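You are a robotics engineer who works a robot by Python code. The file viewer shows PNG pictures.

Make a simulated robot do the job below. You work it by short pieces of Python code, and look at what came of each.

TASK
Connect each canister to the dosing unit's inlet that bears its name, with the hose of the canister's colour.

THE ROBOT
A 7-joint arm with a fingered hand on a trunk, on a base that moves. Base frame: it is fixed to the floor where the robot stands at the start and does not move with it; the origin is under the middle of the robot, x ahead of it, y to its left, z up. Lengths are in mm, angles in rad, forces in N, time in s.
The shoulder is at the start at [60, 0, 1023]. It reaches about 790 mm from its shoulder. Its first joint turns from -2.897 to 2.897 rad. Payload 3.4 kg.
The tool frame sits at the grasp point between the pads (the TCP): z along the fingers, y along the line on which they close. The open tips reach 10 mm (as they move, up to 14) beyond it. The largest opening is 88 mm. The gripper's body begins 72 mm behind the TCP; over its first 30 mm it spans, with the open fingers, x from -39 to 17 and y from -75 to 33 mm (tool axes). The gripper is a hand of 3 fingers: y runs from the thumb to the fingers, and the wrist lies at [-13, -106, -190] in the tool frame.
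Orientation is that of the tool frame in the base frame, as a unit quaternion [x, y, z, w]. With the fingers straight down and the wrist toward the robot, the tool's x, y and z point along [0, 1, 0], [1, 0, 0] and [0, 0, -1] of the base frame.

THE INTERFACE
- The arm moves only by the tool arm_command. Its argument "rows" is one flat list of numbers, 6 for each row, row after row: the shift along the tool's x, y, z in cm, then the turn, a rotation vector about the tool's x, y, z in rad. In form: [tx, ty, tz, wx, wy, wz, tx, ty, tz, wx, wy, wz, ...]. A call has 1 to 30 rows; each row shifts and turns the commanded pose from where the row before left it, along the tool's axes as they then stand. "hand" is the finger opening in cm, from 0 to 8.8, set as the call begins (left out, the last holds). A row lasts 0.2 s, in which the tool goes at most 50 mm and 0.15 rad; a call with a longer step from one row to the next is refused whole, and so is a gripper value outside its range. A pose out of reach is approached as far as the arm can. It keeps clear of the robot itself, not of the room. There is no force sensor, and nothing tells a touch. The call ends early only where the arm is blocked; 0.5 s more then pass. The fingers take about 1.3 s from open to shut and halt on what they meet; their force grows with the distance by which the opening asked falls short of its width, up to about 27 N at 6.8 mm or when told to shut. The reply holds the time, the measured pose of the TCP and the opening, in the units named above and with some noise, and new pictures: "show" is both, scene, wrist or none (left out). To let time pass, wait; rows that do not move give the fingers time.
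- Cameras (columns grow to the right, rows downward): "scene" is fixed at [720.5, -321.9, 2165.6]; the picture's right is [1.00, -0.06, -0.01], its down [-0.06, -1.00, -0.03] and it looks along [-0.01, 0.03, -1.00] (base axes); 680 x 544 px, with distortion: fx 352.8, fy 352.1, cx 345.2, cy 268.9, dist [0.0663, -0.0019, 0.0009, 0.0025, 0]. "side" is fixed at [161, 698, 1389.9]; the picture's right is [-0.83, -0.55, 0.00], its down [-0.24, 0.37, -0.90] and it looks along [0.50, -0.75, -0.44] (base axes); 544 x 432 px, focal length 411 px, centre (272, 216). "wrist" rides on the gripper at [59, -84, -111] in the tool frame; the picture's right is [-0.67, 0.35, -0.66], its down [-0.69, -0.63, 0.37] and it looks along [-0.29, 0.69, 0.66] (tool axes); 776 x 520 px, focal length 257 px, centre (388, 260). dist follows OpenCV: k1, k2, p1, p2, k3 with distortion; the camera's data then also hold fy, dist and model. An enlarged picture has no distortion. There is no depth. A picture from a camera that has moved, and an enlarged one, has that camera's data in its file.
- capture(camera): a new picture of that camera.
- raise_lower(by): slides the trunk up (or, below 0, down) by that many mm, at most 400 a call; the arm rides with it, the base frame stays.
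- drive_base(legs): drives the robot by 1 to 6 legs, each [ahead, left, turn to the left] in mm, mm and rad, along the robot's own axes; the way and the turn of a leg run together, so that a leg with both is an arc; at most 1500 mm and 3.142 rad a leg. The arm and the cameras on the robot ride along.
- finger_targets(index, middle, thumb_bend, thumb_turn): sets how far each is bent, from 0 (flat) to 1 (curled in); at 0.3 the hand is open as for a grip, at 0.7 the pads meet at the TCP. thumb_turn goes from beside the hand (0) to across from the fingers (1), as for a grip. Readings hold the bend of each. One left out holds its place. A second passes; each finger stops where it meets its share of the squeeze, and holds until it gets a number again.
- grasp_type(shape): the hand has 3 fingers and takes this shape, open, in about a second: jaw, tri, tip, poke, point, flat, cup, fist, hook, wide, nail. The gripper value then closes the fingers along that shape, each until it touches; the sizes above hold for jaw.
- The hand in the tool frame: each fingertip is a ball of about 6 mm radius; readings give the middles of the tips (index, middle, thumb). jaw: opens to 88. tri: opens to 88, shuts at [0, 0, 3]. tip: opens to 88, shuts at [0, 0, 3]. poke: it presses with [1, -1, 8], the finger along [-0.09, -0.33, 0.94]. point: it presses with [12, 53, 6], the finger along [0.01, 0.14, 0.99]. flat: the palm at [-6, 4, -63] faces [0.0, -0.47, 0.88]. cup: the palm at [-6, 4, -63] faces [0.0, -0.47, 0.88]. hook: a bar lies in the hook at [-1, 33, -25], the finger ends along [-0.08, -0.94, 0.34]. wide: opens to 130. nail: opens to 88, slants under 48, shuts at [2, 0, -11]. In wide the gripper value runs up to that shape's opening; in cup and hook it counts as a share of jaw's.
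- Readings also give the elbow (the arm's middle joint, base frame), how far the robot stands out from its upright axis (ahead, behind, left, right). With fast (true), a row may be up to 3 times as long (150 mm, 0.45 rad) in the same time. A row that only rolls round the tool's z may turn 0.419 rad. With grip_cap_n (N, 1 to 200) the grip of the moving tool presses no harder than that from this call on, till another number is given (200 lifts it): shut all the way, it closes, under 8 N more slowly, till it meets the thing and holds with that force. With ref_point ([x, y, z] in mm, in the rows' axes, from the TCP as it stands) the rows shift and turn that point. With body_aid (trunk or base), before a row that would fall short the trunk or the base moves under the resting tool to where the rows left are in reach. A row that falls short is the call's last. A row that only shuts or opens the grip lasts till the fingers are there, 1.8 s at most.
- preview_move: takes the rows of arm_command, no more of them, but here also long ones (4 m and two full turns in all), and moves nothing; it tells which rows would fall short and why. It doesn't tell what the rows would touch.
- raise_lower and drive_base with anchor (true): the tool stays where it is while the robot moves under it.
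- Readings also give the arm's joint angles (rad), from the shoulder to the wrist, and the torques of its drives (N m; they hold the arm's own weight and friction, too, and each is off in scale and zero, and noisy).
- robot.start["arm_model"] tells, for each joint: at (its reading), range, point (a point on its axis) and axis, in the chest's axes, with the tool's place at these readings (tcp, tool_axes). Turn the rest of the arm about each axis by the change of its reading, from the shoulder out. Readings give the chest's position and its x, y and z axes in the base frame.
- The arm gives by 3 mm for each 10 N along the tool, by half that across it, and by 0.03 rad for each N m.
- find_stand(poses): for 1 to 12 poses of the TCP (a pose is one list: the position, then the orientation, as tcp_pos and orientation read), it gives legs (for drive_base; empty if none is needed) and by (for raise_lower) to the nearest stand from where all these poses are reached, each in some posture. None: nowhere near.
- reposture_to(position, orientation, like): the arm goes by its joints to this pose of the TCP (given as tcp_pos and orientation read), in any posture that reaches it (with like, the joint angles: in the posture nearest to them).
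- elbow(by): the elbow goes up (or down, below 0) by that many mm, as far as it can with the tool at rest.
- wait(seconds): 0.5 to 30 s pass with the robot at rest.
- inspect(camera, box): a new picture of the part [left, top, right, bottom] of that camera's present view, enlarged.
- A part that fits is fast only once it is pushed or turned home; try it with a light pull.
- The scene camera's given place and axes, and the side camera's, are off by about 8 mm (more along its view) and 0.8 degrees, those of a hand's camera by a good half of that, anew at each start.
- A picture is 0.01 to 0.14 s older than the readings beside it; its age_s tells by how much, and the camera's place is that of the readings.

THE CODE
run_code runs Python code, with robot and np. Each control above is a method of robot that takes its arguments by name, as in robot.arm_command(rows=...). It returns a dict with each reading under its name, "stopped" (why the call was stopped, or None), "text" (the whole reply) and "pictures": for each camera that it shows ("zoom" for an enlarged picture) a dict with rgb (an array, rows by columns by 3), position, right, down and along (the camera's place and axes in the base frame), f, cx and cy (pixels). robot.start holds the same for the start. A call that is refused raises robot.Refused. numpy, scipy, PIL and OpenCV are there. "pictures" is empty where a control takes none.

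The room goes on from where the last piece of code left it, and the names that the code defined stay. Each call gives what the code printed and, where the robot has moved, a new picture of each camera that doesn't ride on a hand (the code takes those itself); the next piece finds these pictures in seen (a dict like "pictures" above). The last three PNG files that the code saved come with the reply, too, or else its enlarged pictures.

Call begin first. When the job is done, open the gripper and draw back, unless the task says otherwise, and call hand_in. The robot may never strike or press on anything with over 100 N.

Request:
begin()

```text
The code runs in /workdir/runs/start0.
clock: 0.0
tcp_pos: [258.5, -285.0, 1198.7]
orientation: [0.707, 0.707, 0.0, 0.0]
width: 87.6
shape: jaw
bend: [0.3, 0.3, 0.3, 0.97]
fingertips: [[5.2, 49.0, 1.5], [-8.6, 50.0, 2.8], [-0.1, -50.2, 0.6]]
joint angles: [0.585, -0.077, -0.632, 1.403, 0.555, 1.553, -1.161]
joint torques: [0.41, -4.81, 0.25, -6.06, 0.41, -0.22, 0.12]
elbow: [55.3, -22.4, 1281.7]
trunk travel left (down, up): [-496.0, 94.0]
robot x, y, heading: [2.2, 2.1, -0.001]
stands out: [322.0, 245.0, 239.0, 345.0]
chest position: [-1.3, -0.2, 1022.9]
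chest axes: [[1.0, 0.0, 0.0008], [0.0, 1.0, -0.0001], [-0.0008, 0.0001, 1.0]]
at 0 s; pictures: scene, side
```

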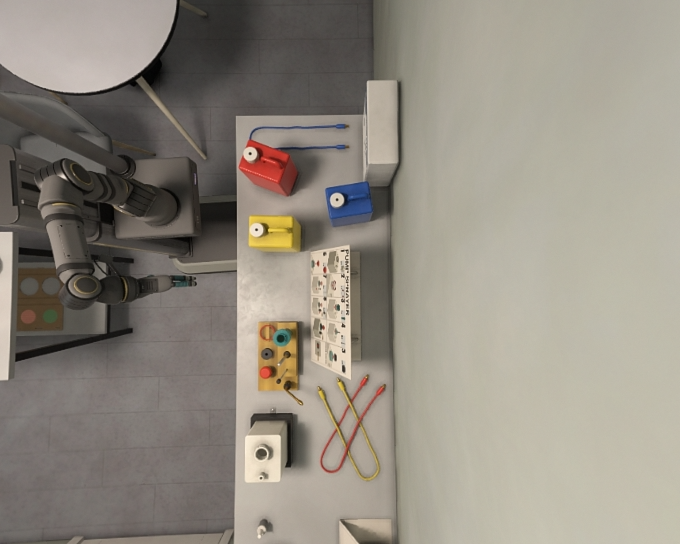

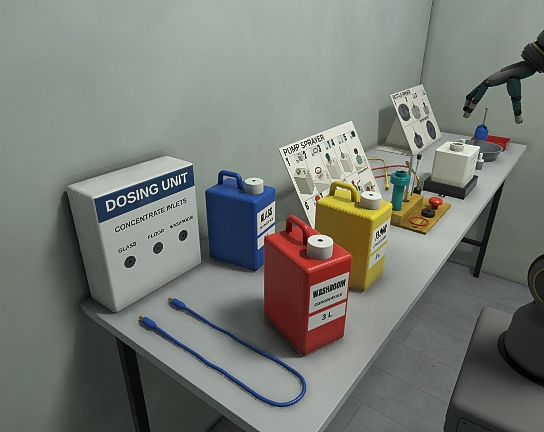

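```python
import json
from PIL import Image
print(robot.start.keys())
print(robot.start['arm_model'])
for k,v in robot.start['pictures'].items():
    print(k,{a:b for a,b in v.items() if a!='rgb'})
def insp(cam,box,name=None):
    r=robot.inspect(camera=cam,box=box)
    p=r['pictures']['zoom']
    if name: Image.fromarray(p['rgb']).save(name+'.png')
    return p
z1=insp('side',[50,140,230,330],'z1')
z2=insp('side',[190,150,410,370],'z2')
z3=insp('scene',[225,70,415,270],'z3')
print({a:b for a,b in z1.items() if a!='rgb'}, z1['rgb'].shape)
```

```text
dict_keys(['stopped', 'text', 'clock', 'tcp_pos', 'orientation', 'width', 'shape', 'bend', 'fingertips', 'joint angles', 'joint torques', 'elbow', 'trunk travel left (down, up)', 'robot x, y, heading', 'stands out', 'chest position', 'chest axes', 'pictures', 'arm_model'])
{'at': [0.58469, -0.0761, -0.63233, 1.40412, 0.55554, 1.55334, -1.16082], 'range': [[-2.86234, 2.86234], [-1.46608, 2.05949], [-2.56563, 2.56563], [0.03491, 2.56563], [-2.86234, 2.86234], [-2.00713, 2.00713], [-3.00197, 3.00197]], 'point': [[60.7, -0.1, -153.2], [60.8, -0.1, 0.3], [55.9, 3.1, 78.2], [56.3, -21.3, 262.0], [85.0, -105.7, 317.8], [154.5, -299.4, 365.4], [196.6, -299.4, 309.5]], 'axis': [[-0.0008, 0.0001, -1.0], [0.5519, 0.8339, -0.0003], [-0.0626, 0.0418, 0.9972], [0.9366, 0.3475, 0.0443], [0.3294, -0.9168, 0.2256], [0.733, 0.399, 0.5509], [0.6008, 0.0001, -0.7994]], 'slides': [False, False, False, False, False, False, False], 'tcp': [260.2, -286.7, 175.5], 'tool_axes': [[-0.0004, 1.0, -0.0002], [1.0, 0.0004, -0.0013], [-0.0013, -0.0002, -1.0]]}
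scene {'position': array([ 720.5, -321.9, 2165.6]), 'right': array([ 0.998 , -0.0612, -0.0145]), 'down': array([-0.0616, -0.9977, -0.0293]), 'along': array([-0.0127,  0.0301, -0.9995]), 'f': 352.8, 'cx': 345.2, 'cy': 268.9, 'fy': 352.1, 'dist': array([ 0.0663, -0.0019,  0.0009,  0.0025,  0.    ]), 'model': 'radial', 'age_s': 0.083}
wrist {'position': array([ 174.2, -226.1, 1307.9]), 'right': array([ 0.3483, -0.6696,  0.6559]), 'down': array([-0.6295, -0.6855, -0.3657]), 'along': array([ 0.6945, -0.2857, -0.6603]), 'f': 257.0, 'cx': 388.0, 'cy': 260.0, 'age_s': 0.053}
side {'position': array([ 161. ,  698. , 1389.9]), 'right': array([-0.8337, -0.5523,  0.    ]), 'down': array([-0.244 ,  0.3683, -0.8971]), 'along': array([ 0.4955, -0.7479, -0.4418]), 'f': 410.6, 'cx': 272.0, 'cy': 216.0, 'age_s': 0.087}
{'position': array([ 161. ,  698. , 1389.9]), 'right': array([-0.8337, -0.5523,  0.    ]), 'down': array([-0.244 ,  0.3683, -0.8971]), 'along': array([ 0.4955, -0.7479, -0.4418]), 'f': 933.5, 'cx': 572.1, 'cy': 172.8, 'age_s': 0.087} (432, 544, 3)
at 0 s; pictures: z1.png, z2.png, z3.png
```

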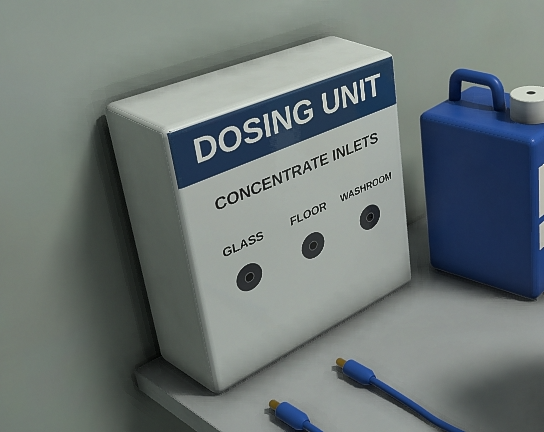

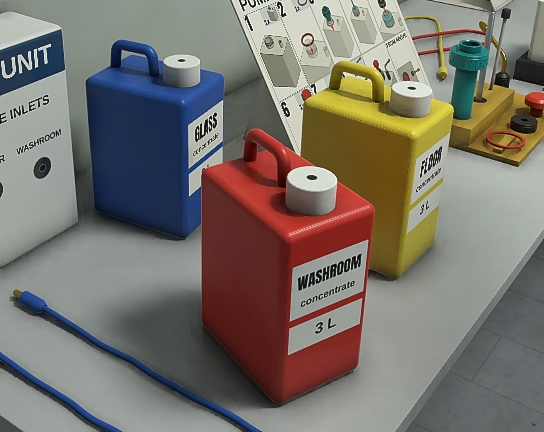

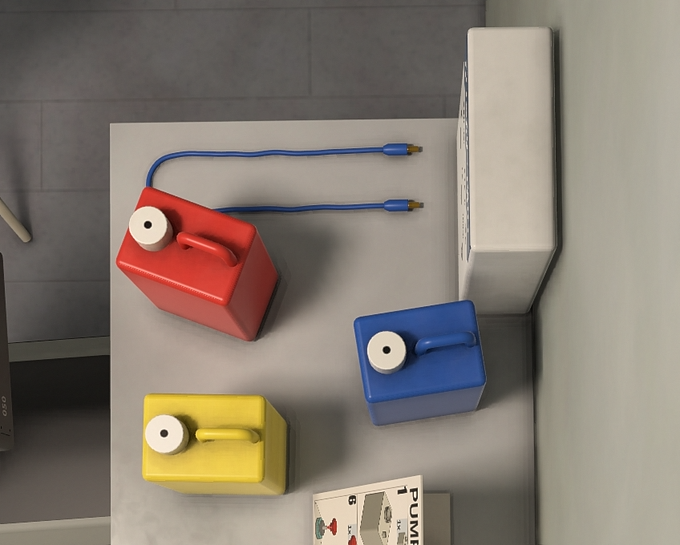

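```python
z4=insp('scene',[300,360,420,490],'z4')
z5=insp('scene',[310,105,370,165],'z5')
z6=insp('side',[125,280,205,345],'z6')
```

```text
at 0 s; pictures: z4.png, z5.png, z6.png
```

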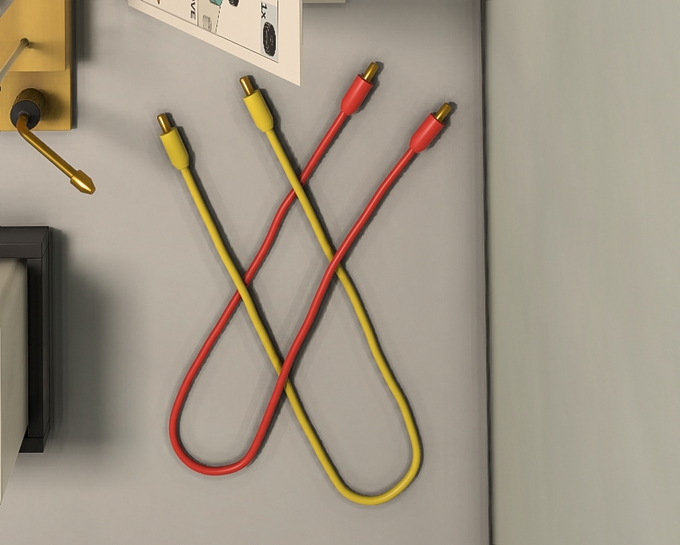

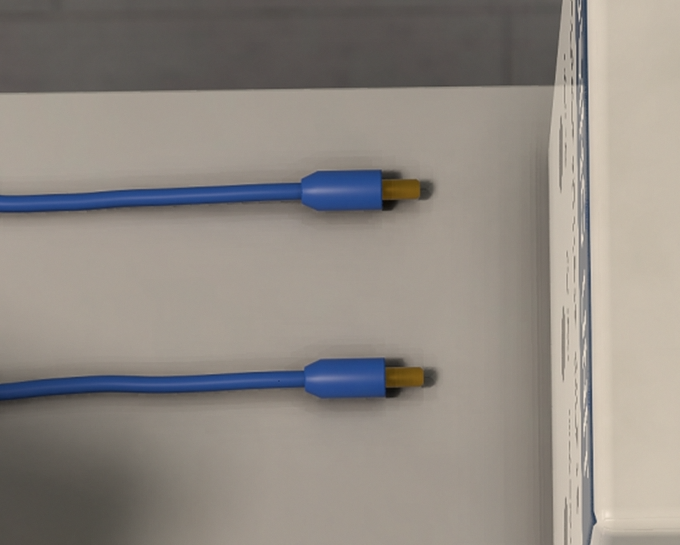

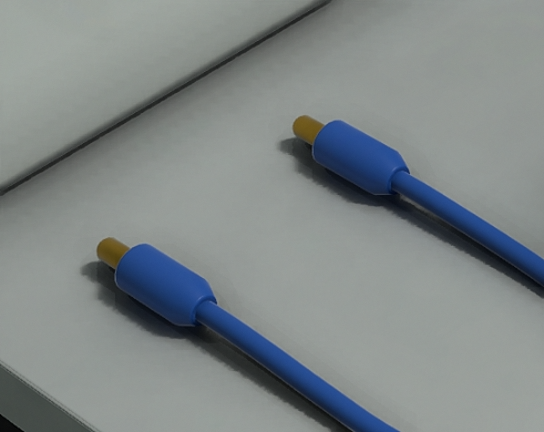

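```python
import cv2
from scipy.spatial.transform import Rotation as Rot
np.set_printoptions(precision=1,suppress=True,linewidth=160)
def ray(p,u,v):
    if 'dist' in p and p.get('dist') is not None:
        K=np.array([[p['f'],0,p['cx']],[0,p.get('fy',p['f']),p['cy']],[0,0,1]])
        x,y=cv2.undistortPoints(np.array([[[u,v]]],float),K,np.array(p['dist'],float))[0,0]
    else:
        x=(u-p['cx'])/p['f']; y=(v-p['cy'])/p['f']
    d=np.array(p['along'])+x*np.array(p['right'])+y*np.array(p['down'])
    return np.array(p['position'],float),d/np.linalg.norm(d)
def tri(*obs):
    A=np.zeros((3,3));b=np.zeros(3);rs=[]
    for p,u,v in obs:
        o,d=ray(p,u,v);M=np.eye(3)-np.outer(d,d);A+=M;b+=M@o;rs.append((o,M))
    X=np.linalg.solve(A,b)
    return X,np.array([np.linalg.norm(M@(X-o)) for o,M in rs])
def onz(p,u,v,z):
    o,d=ray(p,u,v);return o+d*(z-o[2])/d[2]
def onx(p,u,v,x):
    o,d=ray(p,u,v);return o+d*(x-o[0])/d[0]
def proj(p,X):
    X=np.array(X,float)-p['position']
    c=np.array([X@p['right'],X@p['down'],X@p['along']])
    x,y=c[0]/c[2],c[1]/c[2]
    if 'dist' in p and p.get('dist') is not None:
        k1,k2,p1,p2,k3=p['dist'];r2=x*x+y*y;g=1+k1*r2+k2*r2*r2+k3*r2**3
        x,y=x*g+2*p1*x*y+p2*(r2+2*x*x),y*g+p1*(r2+2*y*y)+2*p2*x*y
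    return np.array([p['cx']+p['f']*x,p['cy']+p.get('fy',p['f'])*y])
print('red cap',tri((z3,148,225),(z2,311.5,177)))
print('yel cap',tri((z3,164,433),(z2,412,89)))
print('blue cap',tri((z3,386.5,350),(z2,181.5,60.5)))
print('pin far',tri((z5,420,189),(z6,103,247)))
print('pin near',tri((z5,423,376),(z6,299,125)))
print('rear far',tri((z5,302,191),(z6,206,311)))
print('rear near',tri((z5,305,378),(z6,400,181)))
print('unit top front left',tri((z3,469,29),(z1,167,130)))
print('unit top front right',tri((z3,471,249),(z1,391,55)))
S=robot.start['pictures']['scene']
```

```text
red cap (array([ 432. ,  110.8, 1027.1]), array([12.3, 12.3]))
yel cap (array([ 435.3, -138.2, 1024.8]), array([9.8, 9.8]))
blue cap (array([ 701.1,  -55.6, 1027.3]), array([9.6, 9.6]))
pin far (array([759.1, 276.9, 814.7]), array([12.8, 12.8]))
pin near (array([755.5, 197.6, 813.3]), array([12.2, 12.2]))
rear far (array([709.9, 279.1, 814.3]), array([12.6, 12.6]))
rear near (array([706.4, 199.8, 813.1]), array([12.2, 12.2]))
unit top front left (array([ 815.4,  292.3, 1081.2]), array([9.6, 9.6]))
unit top front right (array([ 803.6,   42.4, 1076.8]), array([10.1, 10.1]))
at 0 s; pictures: none, as the robot has not moved
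```

```python
r=robot.capture(camera='wrist'); print(r['text'])
Image.fromarray(r['pictures']['wrist']['rgb']).save('w.png')
z7=insp('side',[440,20,544,140],'z7')
z8=insp('scene',[20,130,260,330],'z8')
```

```text
taken
at 0 s; pictures: w.png, z7.png, z8.png
```

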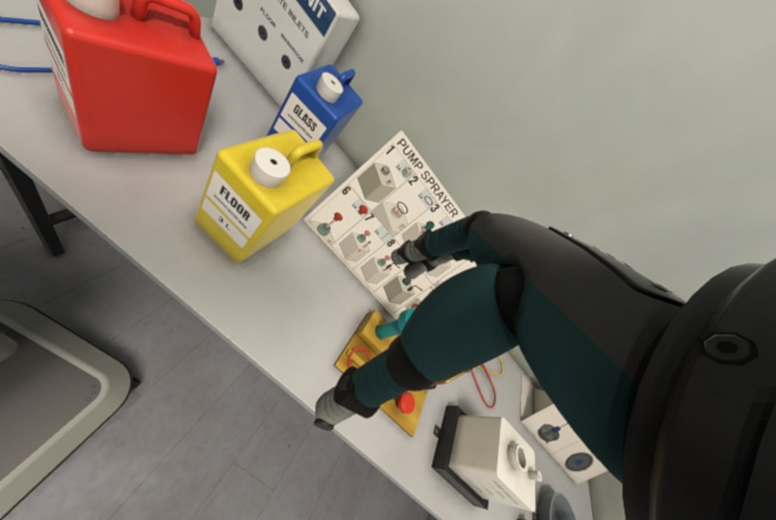

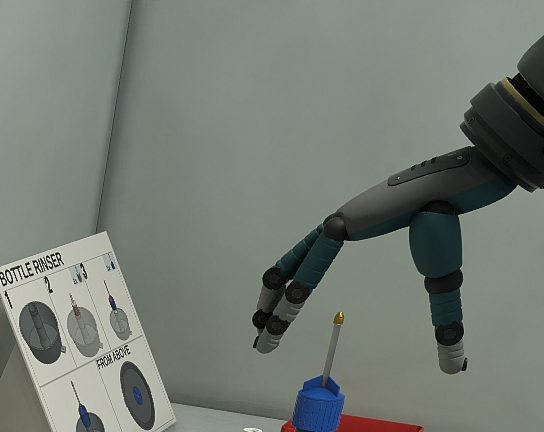

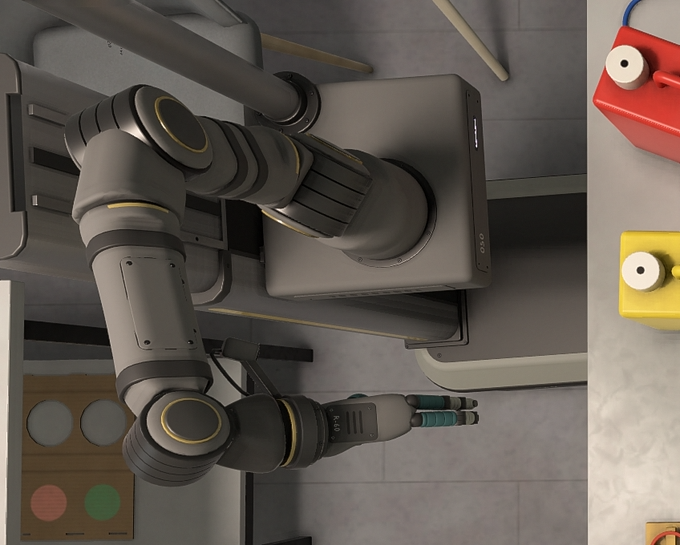

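```python
from scipy.spatial.transform import Slerp
ST={'last':robot.start}
def upd(r):
    if 'tcp_pos' in r: ST['last']=r
    return r
def pose(r=None):
    r=r or ST['last']
    return np.array(r['tcp_pos'],float),Rot.from_quat(r['orientation']).as_matrix()
def brief(r=None):
    r=r or ST['last']
    p,R=pose(r)
    print('t',r['clock'],'p',p,'w',r['width'],'stop',r['stopped'],'q',np.round(r['joint angles'],2).tolist(),'elb',r['elbow'])
def mkrows(p0,R0,p1,R1,step=30,astep=0.12,n=None):
    rv=Rot.from_matrix(R0.T@R1).as_rotvec()
    if n is None: n=max(1,int(np.ceil(max(np.linalg.norm(p1-p0)/step,np.linalg.norm(rv)/astep))))
    rows=[];Rc=R0.copy();dR=Rot.from_rotvec(rv/n).as_matrix()
    for i in range(n):
        rows+=list(Rc.T@(p1-p0)/n/10)+list(rv/n);Rc=Rc@dR
    return [float(x) for x in rows]
def frame(z,y):
    z=np.array(z,float);z/=np.linalg.norm(z);y=np.array(y,float);y-=z*(y@z);y/=np.linalg.norm(y)
    return np.column_stack([np.cross(y,z),y,z])
def quat(R): return [float(x) for x in Rot.from_matrix(R).as_quat()]
AM=robot.start['arm_model']
def fk(q):
    pts=[np.array(x,float) for x in AM['point']];axs=[np.array(x,float)/np.linalg.norm(x) for x in AM['axis']]
    R=np.eye(3);t=np.zeros(3);P=[];A=[]
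    for i in range(7):
        P.append(R@pts[i]+t);A.append(R@axs[i])
        Ri=Rot.from_rotvec(axs[i]*(q[i]-AM['at'][i])).as_matrix()
        t=t+R@(pts[i]-Ri@pts[i]);R=R@Ri
    return R@np.array(AM['tcp'])+t,R@np.array(AM['tool_axes']).T,P,A
def cap(cam='wrist',name=None):
    p=robot.capture(camera=cam)['pictures'][cam]
    if name: Image.fromarray(p['rgb']).save(name+'.png')
    return p
print(fk(robot.start['joint angles'])[:2])
r=upd(robot.arm_command(rows=[0]*6,hand=1.4)); print(r['text'])
cap('wrist','w')
z7=insp('side',[450,45,544,135],'z7')
insp('wrist',[300,200,460,400],'wz');
```

```text
(array([ 260. , -286.8,  176.1]), array([[-0.,  1., -0.],
       [ 1.,  0., -0.],
       [-0., -0., -1.]]))
clock: 2.9
tcp_pos: [259.9, -286.2, 1197.9]
orientation: [0.707, 0.707, 0.0, 0.001]
width: 12.3
shape: jaw
bend: [0.64, 0.64, 0.65, 1.0]
fingertips: [[5.3, 13.2, 3.7], [-8.5, 12.4, 3.4], [0.1, -13.3, 3.1]]
joint angles: [0.583, -0.077, -0.63, 1.405, 0.555, 1.55, -1.159]
joint torques: [0.23, -4.56, 0.33, -6.27, 0.41, -0.28, 0.16]
elbow: [55.3, -22.4, 1281.7]
joints allow a turn about the tool's z of: [2.618, -0.524]
trunk travel left (down, up): [-496.0, 94.0]
robot x, y, heading: [2.2, 2.1, -0.001]
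stands out: [305.0, 245.0, 239.0, 345.0]
chest position: [-1.3, -0.2, 1022.9]
chest axes: [[1.0, 0.0, 0.0007], [0.0, 1.0, -0.0001], [-0.0007, 0.0001, 1.0]]
at 3 s; pictures: scene, side, w.png, z7.png, wz.png
```

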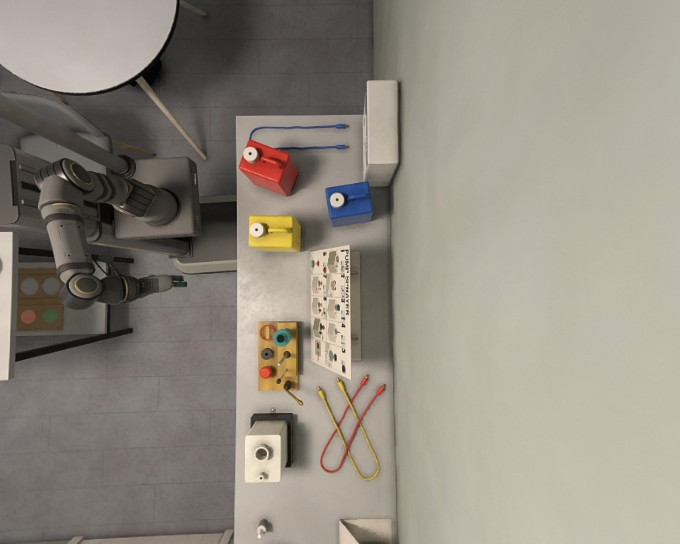

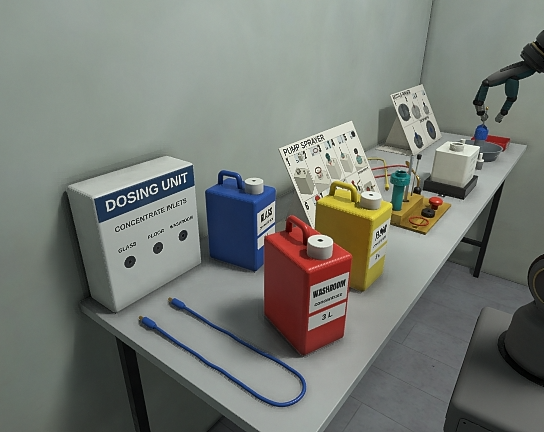

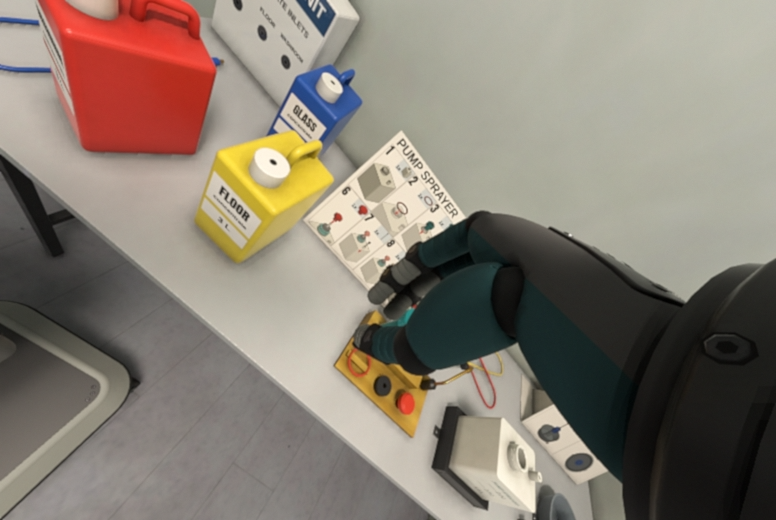

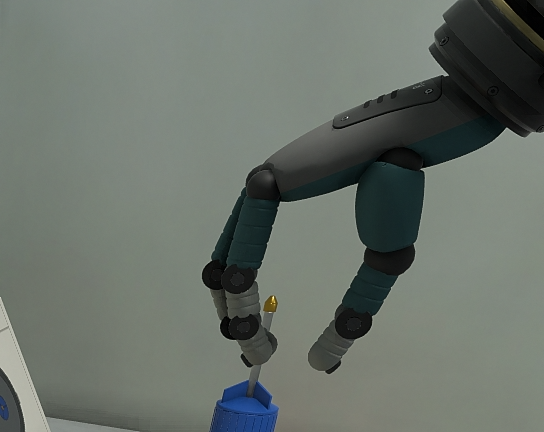

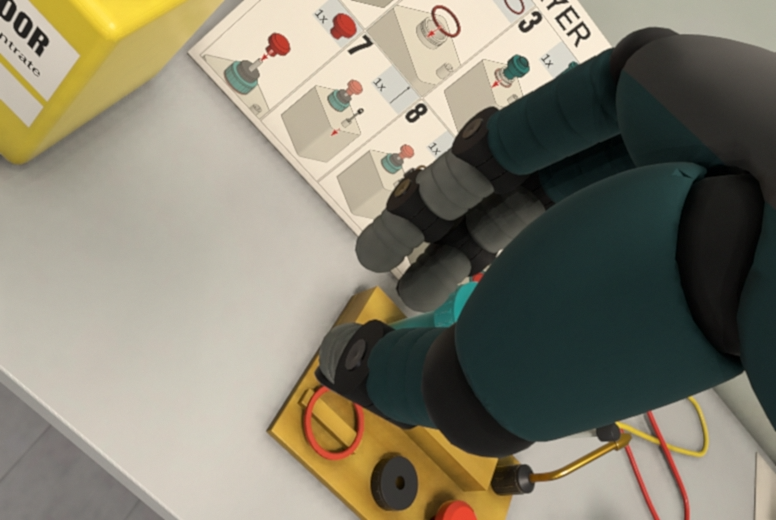

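```python
W0=cap('wrist'); SD=robot.start['pictures']['side']
print('front-left leg foot',onz(W0,57,252,0))
print('table FL corner',onz(S,236.5,116,805),'front edge',onz(S,235,500,805),'back',onz(S,395,300,805),onz(S,398,500,805))
print('round table foot',onz(S,205,158,0),onz(S,205,14,0))
print('round top',[onz(S,u,v,740) for u,v in [(178,5),(160,55),(120,87),(70,94),(20,78)]])
print('base corner',onz(W0,130,385,150),onz(S,175,270,200))
print('chest',onz(S,200,235,870),onz(S,195,157,870))
print('card top',tri((S,349,246),(W0,402,131)),'card bl',tri((S,311,251),(W0,305,217)))
ps=[];qs=[]
for i in range(8):
    r=upd(robot.wait(seconds=0.5));ps.append(r['tcp_pos']);qs.append(r['orientation'])
print(np.array(ps),qs)
print([cap('wrist')['position'] for i in range(3)])
insp('wrist',[0,100,200,300],'a');insp('scene',[100,60,300,300],'b');
```

```text
front-left leg foot [410.7 294.9   0. ]
table FL corner [319.3 336.5 805. ] front edge [  243.9 -1107.6   805. ] back [ 886.2 -411.8  805. ] [  843.3 -1141.    805. ]
round table foot [-126.9  479.2    0. ] [ -65.4 1346.3    0. ]
round top [array([ 99.4, 815.3, 740. ]), array([ 13. , 624.1, 740. ]), array([-152.7,  504.1,  740. ]), array([-346.2,  482.8,  740. ]), array([-527.8,  550. ,  740. ])]
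base corner [ 208.3 -187.9  150. ] [-247.6 -210.2  200. ]
chest [ 178.9 -125.2  870. ] [177.5 162.9 870. ]
card top (array([ 722.8, -217.2, 1075.6]), array([1.7, 1.7])) card bl (array([ 578.6, -203.6,  835.1]), array([2.5, 2.5]))
[[ 259.9 -286.2 1197.9]
 [ 259.9 -286.2 1197.9]
 [ 259.9 -286.1 1197.9]
 [ 259.9 -286.1 1197.9]
 [ 259.9 -286.2 1197.9]
 [ 259.9 -286.2 1197.9]
 [ 259.9 -286.2 1197.9]
 [ 259.9 -286.1 1197.9]] [[0.707, 0.707, 0.0, 0.001], [0.707, 0.707, 0.0, 0.001], [0.707, 0.707, 0.0, 0.001], [0.707, 0.707, 0.0, 0.001], [0.707, 0.707, 0.0, 0.001], [0.707, 0.707, 0.0, 0.001], [0.707, 0.707, 0.0, 0.001], [0.707, 0.707, 0.0, 0.001]]
[array([ 175.7, -227.5, 1308.7]), array([ 175.7, -227.5, 1308.7]), array([ 175.7, -227.5, 1308.7])]
at 7 s; pictures: scene, side, a.png, b.png
```

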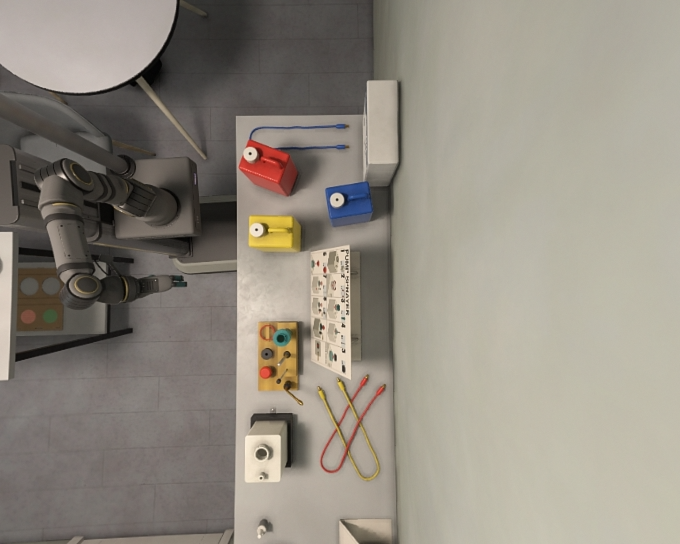

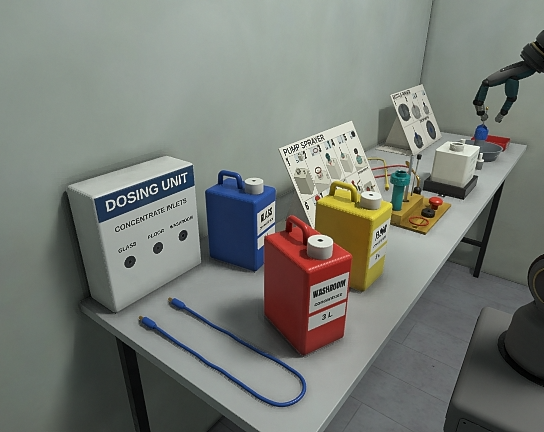

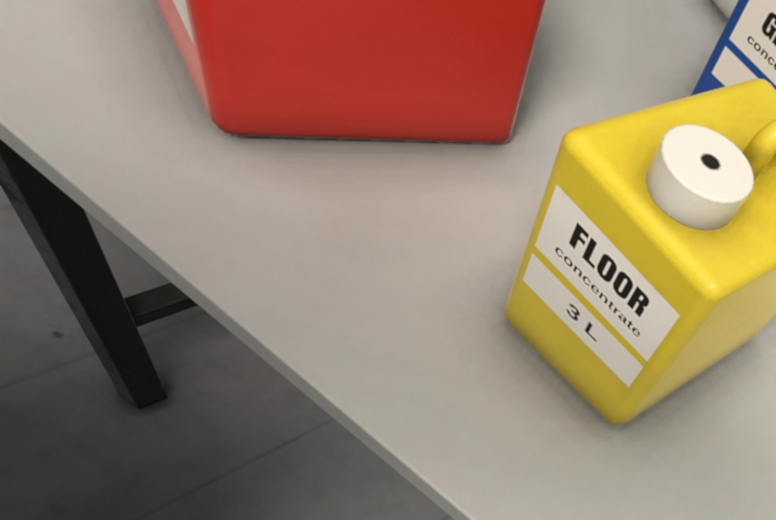

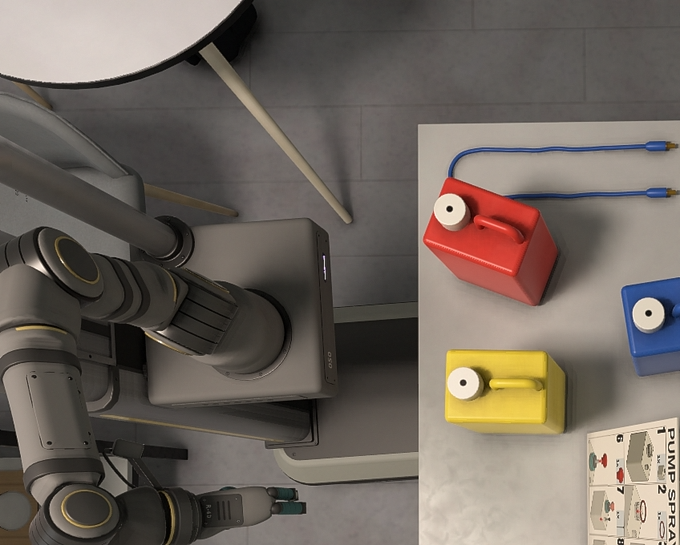

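```python
def Rz(a): return Rot.from_euler('z',a,degrees=True).as_matrix()
def Ry(a): return Rot.from_euler('y',a,degrees=True).as_matrix()
def Rx(a): return Rot.from_euler('x',a,degrees=True).as_matrix()
def go(p1=None,R1=None,step=30,astep=0.12,n=None,quiet=False,**kw):
    p0,R0=pose()
    p1=p0 if p1 is None else np.array(p1,float); R1=R0 if R1 is None else R1
    rows=mkrows(p0,R0,p1,R1,step,astep,n)
    for i in range(0,len(rows),180):
        r=upd(robot.arm_command(rows=rows[i:i+180],**kw))
        if r['stopped']: break
    p,R=pose()
    if not quiet or r['stopped']:
        brief(); print('   err',p-p1,np.round(np.degrees(Rot.from_matrix(R@R1.T).as_rotvec()),2).tolist())
    return r
def prev(p1,R1):
    p0,R0=pose()
    rows=mkrows(p0,R0,np.array(p1,float),R1,n=15)
    print(robot.preview_move(rows=rows)['text'])
RD=frame([0,0,-1],[1,0,0])
p,R=pose()
CAMP=R.T@(W0['position']-p); CAMR=R.T@np.column_stack([W0['right'],W0['down'],W0['along']]);print(CAMP,np.round(CAMR,3).tolist())
prev([400,0,1230],Rz(25)@RD)
r=go([400,0,1230],Rz(25)@RD); print(r['text'])
cap('wrist','w');
```

```text
[  58.4  -84.  -111. ] [[-0.669, -0.686, -0.285], [0.349, -0.628, 0.695], [-0.656, 0.366, 0.66]]
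every row is in reach
fingertips at the last pose, as now bent (base frame): [[409.0, 10.0, 1226.0], [415.0, -3.0, 1227.0], [387.0, -6.0, 1227.0]]
t 10.2 p [ 399.2   -0.1 1230.7] w 12.3 stop None q [0.24, -0.23, 0.02, 1.46, 0.39, 1.39, -0.62] elb [34.6, 7.4, 1286.0]
   err [-0.8 -0.1  0.7] [0.03, 0.25, -0.25]
clock: 10.2
tcp_pos: [399.2, -0.1, 1230.7]
orientation: [0.539, 0.842, -0.001, -0.002]
width: 12.3
shape: jaw
bend: [0.64, 0.64, 0.65, 1.0]
fingertips: [[5.3, 13.2, 3.7], [-8.5, 12.4, 3.4], [0.1, -13.3, 3.1]]
joint angles: [0.244, -0.229, 0.017, 1.461, 0.387, 1.391, -0.625]
joint torques: [0.48, -3.77, -0.7, -6.2, 0.29, -0.51, 0.06]
elbow: [34.6, 7.4, 1286.0]
joints allow a turn about the tool's z of: [1.745, -1.047]
trunk travel left (down, up): [-496.0, 94.0]
robot x, y, heading: [2.2, 2.1, -0.001]
stands out: [447.0, 245.0, 240.0, 236.0]
chest position: [-1.1, 0.2, 1022.9]
chest axes: [[1.0, 0.0, 0.0006], [0.0, 1.0, -0.0005], [-0.0006, 0.0005, 1.0]]
at 10 s; pictures: scene, side, w.png
```

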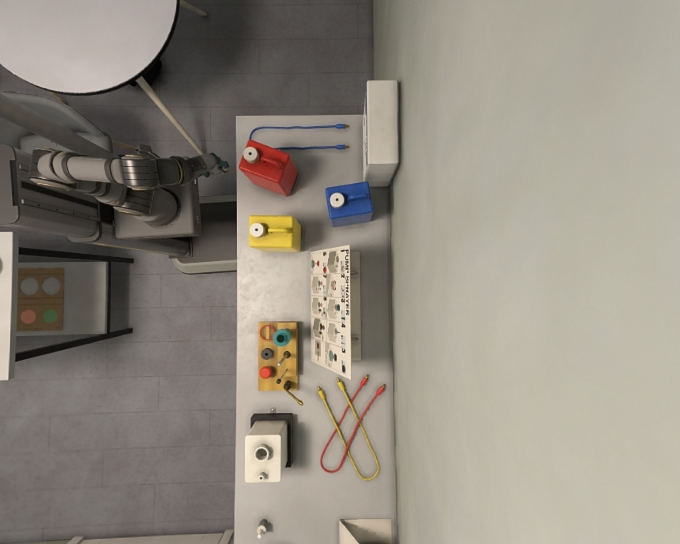

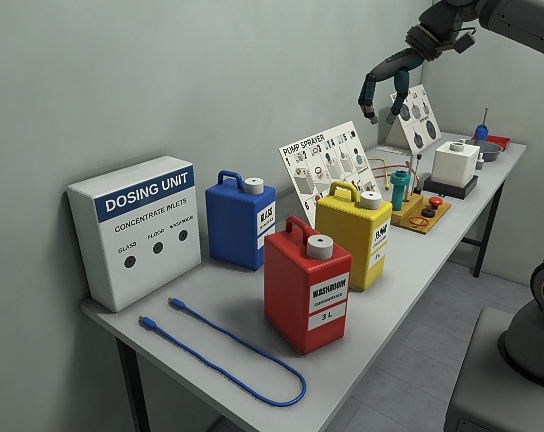

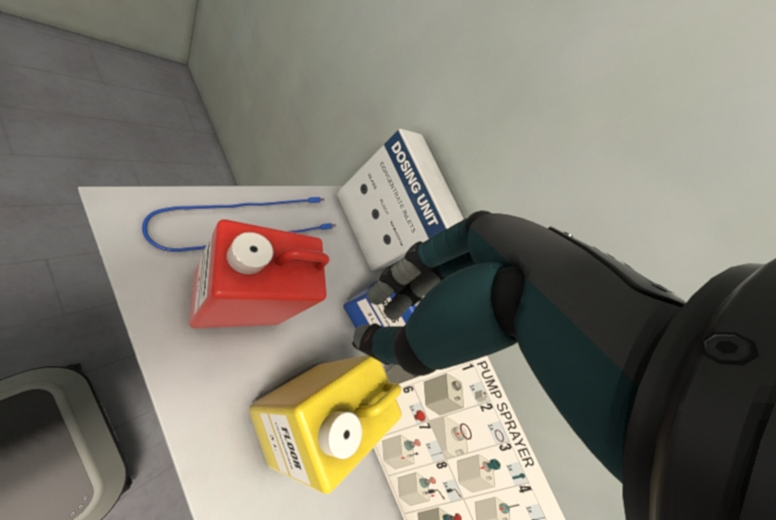

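```python
FE={'cR':[432,110,1027],'cY':[435,-138,1025],'cB':[701,-55,1027]}
W1=cap('wrist')
for n,a,b in [('iG',(363.7,188.5),(248.5,277)),('iF',(375,213.7),(313,246)),('iW',(387,239.5),(370,217))]:
    X,e=tri((W1,*a),(z1,*b));FE[n]=X;print(n,X,e)
FE={k:np.array(v,float) for k,v in FE.items()}
SIZE={'wrist':(776,520),'side':(544,432),'scene':(680,544)}
def zoomat(cam,uv,k=6,name=None):
    w,h=SIZE[cam];bw,bh=w/k,h/k
    l=min(max(uv[0]-bw/2,0),w-bw);t=min(max(uv[1]-bh/2,0),h-bh)
    return insp(cam,[int(l),int(t),int(l+bw),int(t+bh)],name)
def blob(z,X,dia,search=25):
    uv=proj(z,X); dist=(np.array(X)-z['position'])@z['along']; px=z['f']/dist
    g=cv2.GaussianBlur(z['rgb'].astype(np.float32).mean(2),(0,0),0.8)
    rad=int((search+dia)*px)
    u0,v0=max(int(uv[0]-rad),0),max(int(uv[1]-rad),0)
    sub=g[v0:int(uv[1]+rad),u0:int(uv[0]+rad)]
    if sub.size==0: return None
    hi=np.percentile(sub,92)
    best=None
    n,lab,st,ce=cv2.connectedComponentsWithStats((sub<hi*0.5).astype(np.uint8))
    for i in range(1,n):
        m=(lab==i).astype(np.uint8)
        cs,_=cv2.findContours(m,cv2.RETR_EXTERNAL,cv2.CHAIN_APPROX_NONE)
        c=max(cs,key=len)
        if len(c)<12: continue
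        (cx,cy),(a,b),ang=cv2.fitEllipse(c)
        A=cv2.contourArea(c)
        if not(0.7*dia*px<max(a,b)<1.6*dia*px) or A<0.9*np.pi*a*b/4: continue
        d=np.hypot(cx+u0-uv[0],cy+v0-uv[1])
        if best is None or d<best[0]: best=(d,cx+u0,cy+v0,max(a,b)/px,min(a,b)/px)
    return best
OBS=[];VIEWS=[]
def camR(p): return np.column_stack([p['right'],p['down'],p['along']])
def observe(cam='wrist',names=None,rec=True,corr=None):
    P=cap(cam);w,h=SIZE[cam];tiles=[];out={}
    for n in (names or FE):
        X=FE[n]
        Pc=corr(P,cam) if corr else P
        if (X-Pc['position'])@Pc['along']<20: continue
        uv=proj(Pc,X)
        if not(8<uv[0]<w-8 and 8<uv[1]<h-8): continue
        z=zoomat(cam,uv)
        b=blob(corr(z,cam) if corr else z,X,8.5 if n[0]=='c' else 23,search=20)
        if b is None: print(n,'none',end='; ');continue
        out[n]=(z,b[1],b[2])
        if rec: OBS.append(dict(cam=cam,n=n,pos=z['position'],R=camR(z),x=(b[1]-z['cx'])/z['f'],y=(b[2]-z['cy'])/z['f'],view=len(VIEWS)))
        print(n,'d%.0f dia %.1f/%.1f'%(b[0],b[3],b[4]),end='; ')
        im=z['rgb'].copy();cv2.drawMarker(im,(int(round(b[1])),int(round(b[2]))),(0,255,0),0,8)
        im=np.pad(im,((80,80),(80,80),(0,0)));tiles.append(im[int(b[2]):int(b[2])+160,int(b[1]):int(b[1])+160])
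    if rec: VIEWS.append(ST['last'])
    print()
    ST['tiles']=ST.get('tiles',[])+[np.hstack(tiles+[np.zeros((160,160,3),np.uint8)]*(6-len(tiles)))]
    return out
def showtiles():
    Image.fromarray(np.vstack(ST['tiles'])).save('tiles.png');ST['tiles']=[]
observe('wrist');observe('side');observe('scene',['cR','cY','cB']);showtiles()
insp('side',[340,0,500,130],'hand');
```

```text
iG [832.  241.2 909.3] [0.3 0.3]
iF [826.7 165.8 907.8] [0.3 0.3]
iW [822.7  89.2 906.9] [0.6 0.6]
cR d45 dia 9.8/7.7; cY d30 dia 10.8/7.3; cB none; iG d3 dia 28.3/19.1; iF d3 dia 27.8/19.8; iW d0 dia 27.4/20.3; 
cR d42 dia 8.7/4.1; cY d29 dia 8.8/2.9; cB d24 dia 8.1/2.8; iG d1 dia 28.6/20.8; iF d3 dia 28.0/19.9; iW d2 dia 27.8/19.0; 
cR d22 dia 8.9/8.5; cY d18 dia 8.5/8.4; cB d18 dia 8.5/8.3;
at 10 s; pictures: tiles.png, hand.png
```

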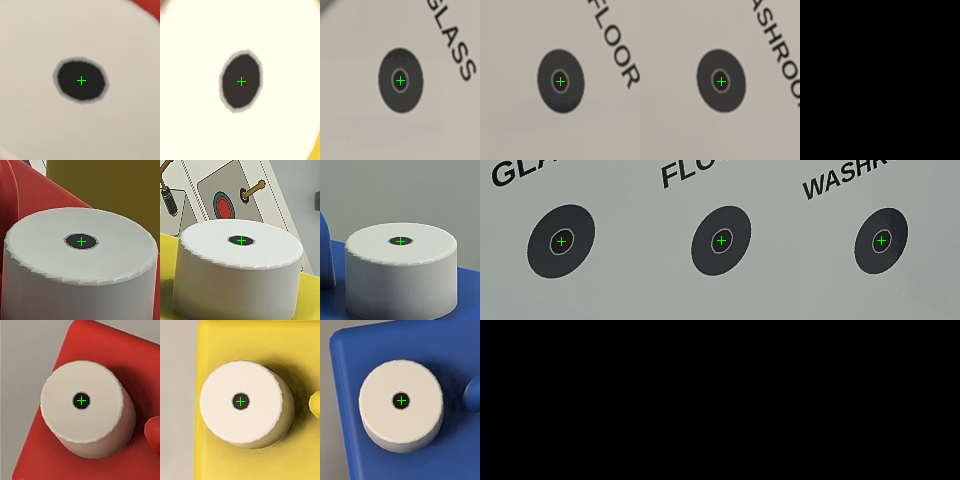

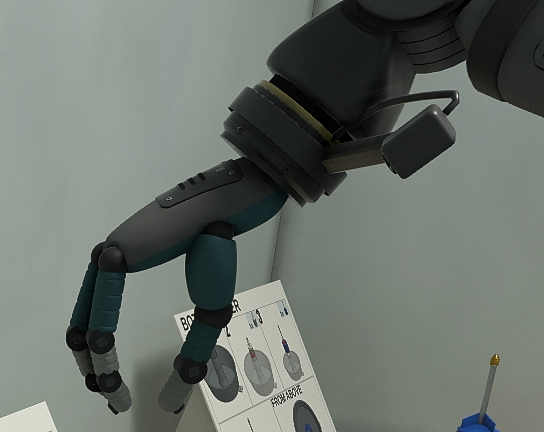

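```python
poses=[([480,-120,1200],Rz(5)@RD),([560,-20,1200],Rz(-15)@RD),([520,150,1200],Rz(-30)@RD),([450,250,1200],Rz(-20)@Ry(-15)@RD),([380,80,1200],Rz(-10)@RD)]
for p,R in poses:
    go(p,R); upd(robot.wait(seconds=0.6)); observe('wrist')
showtiles()
```

```text
t 12.2 p [ 482.4 -120.1 1199.4] w 12.3 stop None q [0.34, 0.08, -0.09, 1.24, 0.34, 1.25, -0.54] elb [112.8, -19.0, 1280.3]
   err [ 2.4 -0.1 -0.6] [0.25, -0.23, 0.43]
cY d68 dia 11.1/8.7; cB d30 dia 8.9/5.6; iG d12 dia 34.4/17.5; iF d14 dia 32.4/18.1; iW d18 dia 30.9/18.8; 
t 15.1 p [ 562.8  -20.3 1197. ] w 12.3 stop None q [0.0, 0.31, -0.01, 0.95, -0.16, 1.25, 0.26] elb [170.9, -0.3, 1259.7]
   err [ 2.8 -0.3 -3. ] [-0.02, -0.16, -0.37]
cB d43 dia 8.8/6.7; iG none; iF d32 dia 35.8/16.9; iW d32 dia 32.8/17.3; 
t 17.4 p [ 518.3  148.2 1201.5] w 12.3 stop None q [-0.47, 0.39, 0.03, 0.83, -0.55, 1.56, 0.92] elb [175.4, 57.5, 1252.3]
   err [-1.7 -1.8  1.5] [-0.29, 0.5, 0.1]
cR d89 dia 11.8/8.3; cY d23 dia 10.7/5.3; cB d26 dia 8.7/5.1; iG d26 dia 35.3/18.1; iF d21 dia 31.9/18.1; iW d20 dia 29.8/17.7; 
t 20.2 p [ 452.   250.3 1198.9] w 12.3 stop None q [-0.77, 0.17, 0.12, 1.25, -0.88, 1.4, 1.25] elb [113.7, 54.8, 1276.7]
   err [ 2.   0.3 -1.1] [0.17, -0.46, -0.01]
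cR d67 dia 10.6/6.7; cY d25 dia 11.4/3.9; cB none; iG d18 dia 30.4/21.2; iF d14 dia 29.0/20.6; iW d14 dia 28.2/19.8; 
t 22.9 p [ 377.8   81.  1200.9] w 12.3 stop None q [-0.61, -0.37, -0.15, 1.68, -0.43, 1.31, 0.63] elb [9.6, -41.2, 1280.2]
   err [-2.2  1.   0.9] [-0.24, 0.1, 0.02]
cR d70 dia 9.4/8.4; cY none; cB d17 dia 8.5/4.3; iG d8 dia 32.5/21.0; iF d7 dia 30.6/21.3; iW d9 dia 29.0/21.5;
at 24 s; pictures: scene, side, tiles.png
```

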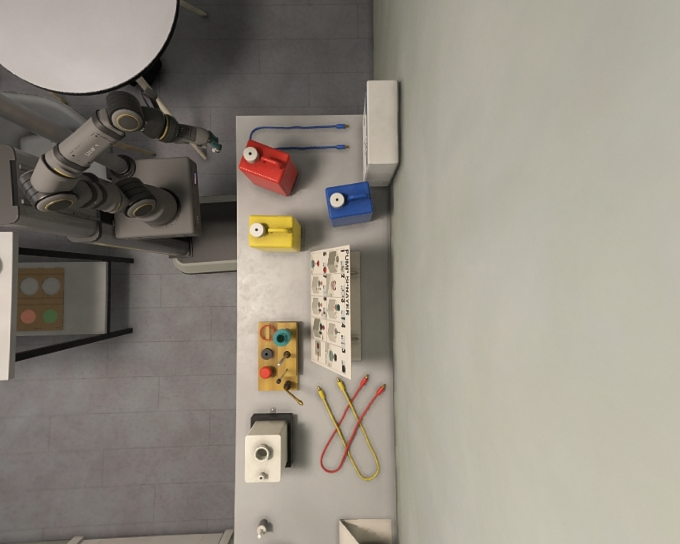

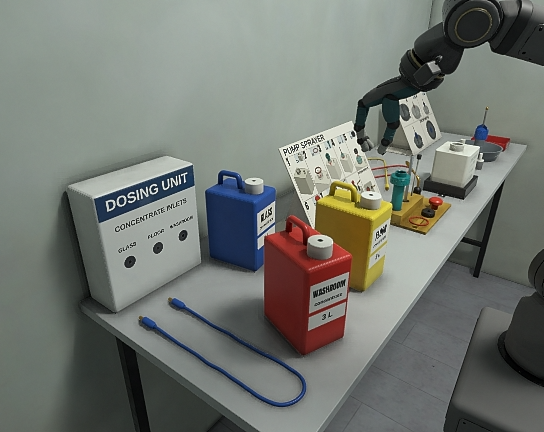

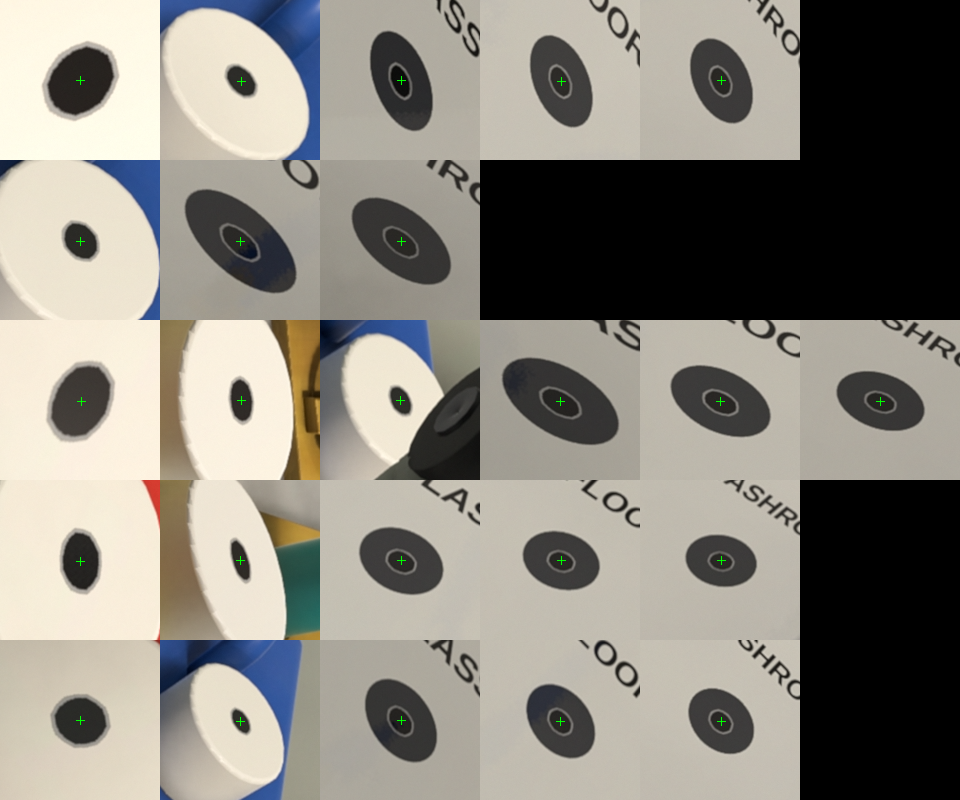

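```python
from scipy.optimize import least_squares
CAL={c:np.zeros(6) for c in SIZE}
def corr(P,cam,d=None):
    d=CAL[cam] if d is None else d
    R=camR(P);R2=R@Rot.from_rotvec(d[3:]).as_matrix()
    Q=dict(P);Q['position']=P['position']+R@d[:3];Q['right'],Q['down'],Q['along']=R2.T
    return Q
def ba(obs,verbose=True):
    names=sorted({o['n'] for o in obs});cams=list(SIZE)
    x0=np.concatenate([np.concatenate([CAL[c] for c in cams])]+[FE[n] for n in names])
    def res(x,raw=False):
        out=[]
        for o in obs:
            d=x[6*cams.index(o['cam']):][:6];X=x[18+3*names.index(o['n']):][:3]
            R=o['R']@Rot.from_rotvec(d[3:]).as_matrix();c=R.T@(X-o['pos']-o['R']@d[:3])
            e=(c[:2]/c[2]-[o['x'],o['y']])*c[2]/np.sqrt(1+o['x']**2+o['y']**2)
            out+=list(e if raw else e/0.3)
        if raw: return np.array(out).reshape(-1,2)
        for i,c in enumerate(cams):
            s=0.5 if c=='wrist' else 1
            out+=list(x[6*i:6*i+3]/(8*s))+list(x[6*i+3:6*i+6]/(0.014*s))
        return np.array(out)
    s=least_squares(res,x0,x_scale='jac',loss='soft_l1')
    sd=np.sqrt(np.diag(np.linalg.inv(s.jac.T@s.jac)))
    for i,c in enumerate(cams):
        CAL[c]=s.x[6*i:6*i+6];print(c,CAL[c][:3],np.round(np.degrees(CAL[c][3:]),2).tolist(),'sd',sd[6*i:6*i+3])
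    for i,n in enumerate(names):
        FE[n]=s.x[18+3*i:21+3*i];print(n,FE[n],sd[18+3*i:21+3*i])
    e=res(s.x,True);print('rms',np.sqrt((e**2).mean()))
    if verbose:
        for o,ee in zip(obs,e): print(o['view'],o['cam'][:2],o['n'],ee,end=' | ')
ba(OBS)
```

```text
wrist [ 2.3 -3.5  4.4] [0.61, -0.17, -0.68] sd [1.3 0.9 0.9]
side [-0.9  3.  -4.6] [0.31, -0.26, -0.4] sd [2.1 2.5 1.4]
scene [  0.3  -6.  -10.4] [0.26, 1.0, 0.58] sd [7.2 7.4 3.5]
cB [ 716.3  -49.1 1029.9] [0.5 0.5 1.2]
cR [ 444.5  120.5 1028.7] [0.5 0.7 1.2]
cY [ 447.8 -129.1 1029.2] [0.5 0.8 1.3]
iF [826.6 173.5 912.4] [0.6 0.5 1.3]
iG [830.9 248.3 912.5] [0.7 0.6 1.3]
iW [822.1  98.7 912.5] [0.6 0.5 1.2]
rms 0.3311653214798732
0 wr cR [ 0.4 -0.4] | 0 wr cY [-0.1 -1.5] | 0 wr iG [-0.5  0.1] | 0 wr iF [-0.5 -0. ] | 0 wr iW [-0.5 -0.2] | 1 si cR [-0.  0.] | 1 si cY [0.1 0. ] | 1 si cB [-0.2 -0. ] | 1 si iG [ 0.1 -0. ] | 1 si iF [0. 0.] | 1 si iW [-0.1  0. ] | 2 sc cR [0.1 0. ] | 2 sc cY [-0.2  0.1] | 2 sc cB [ 0.  -0.1] | 3 wr cY [0.2 0. ] | 3 wr cB [-0.2  0.2] | 3 wr iG [0.  0.3] | 3 wr iF [0.2 0.5] | 3 wr iW [0.1 0.5] | 4 wr cB [-0.4  0.5] | 4 wr iF [-0.5 -0.1] | 4 wr iW [-0.4  0.1] | 5 wr cR [-0.2  0.1] | 5 wr cY [ 0.  -0.2] | 5 wr cB [ 0.1 -0.6] | 5 wr iG [-0.4 -0.5] | 5 wr iF [-0.2 -0.6] | 5 wr iW [-0.  -0.7] | 6 wr cR [0.  0.1] | 6 wr cY [0.  0.1] | 6 wr iG [0.2 0. ] | 6 wr iF [0.3 0.1] | 6 wr iW [0.3 0.1] | 7 wr cR [0.1 0.7] | 7 wr cB [0.5 0.1] | 7 wr iG [ 0.1 -0.3] | 7 wr iF [0.3 0. ] | 7 wr iW [0.4 0. ] |
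at 24 s; pictures: none, as the robot has not moved
```

```python
c5,c6=corr(z5,'scene'),corr(z6,'side')
for n,a,b in [('tip far',(420,189),(101,245)),('tip near',(423,376),(297,123)),('rear far',(302,191),(206,311)),('rear near',(305,378),(400,181))]:
    print(n,tri((c5,*a),(c6,*b)))
Pw=corr(cap('wrist','w'),'wrist')
a=zoomat('side',proj(corr(SD,'side'),[750,205,815]),name='a')
b=zoomat('scene',proj(corr(S,'scene'),[750,245,815]),k=10,name='b')
```

```text
tip far (array([780.5, 283.8, 810.8]), array([0.8, 0.8]))
tip near (array([775.9, 203.9, 810.9]), array([0.9, 0.9]))
rear far (array([730.1, 286.2, 810.2]), array([1.6, 1.6]))
rear near (array([725.7, 206.3, 810.3]), array([1.6, 1.6]))
at 24 s; pictures: w.png, a.png, b.png
```

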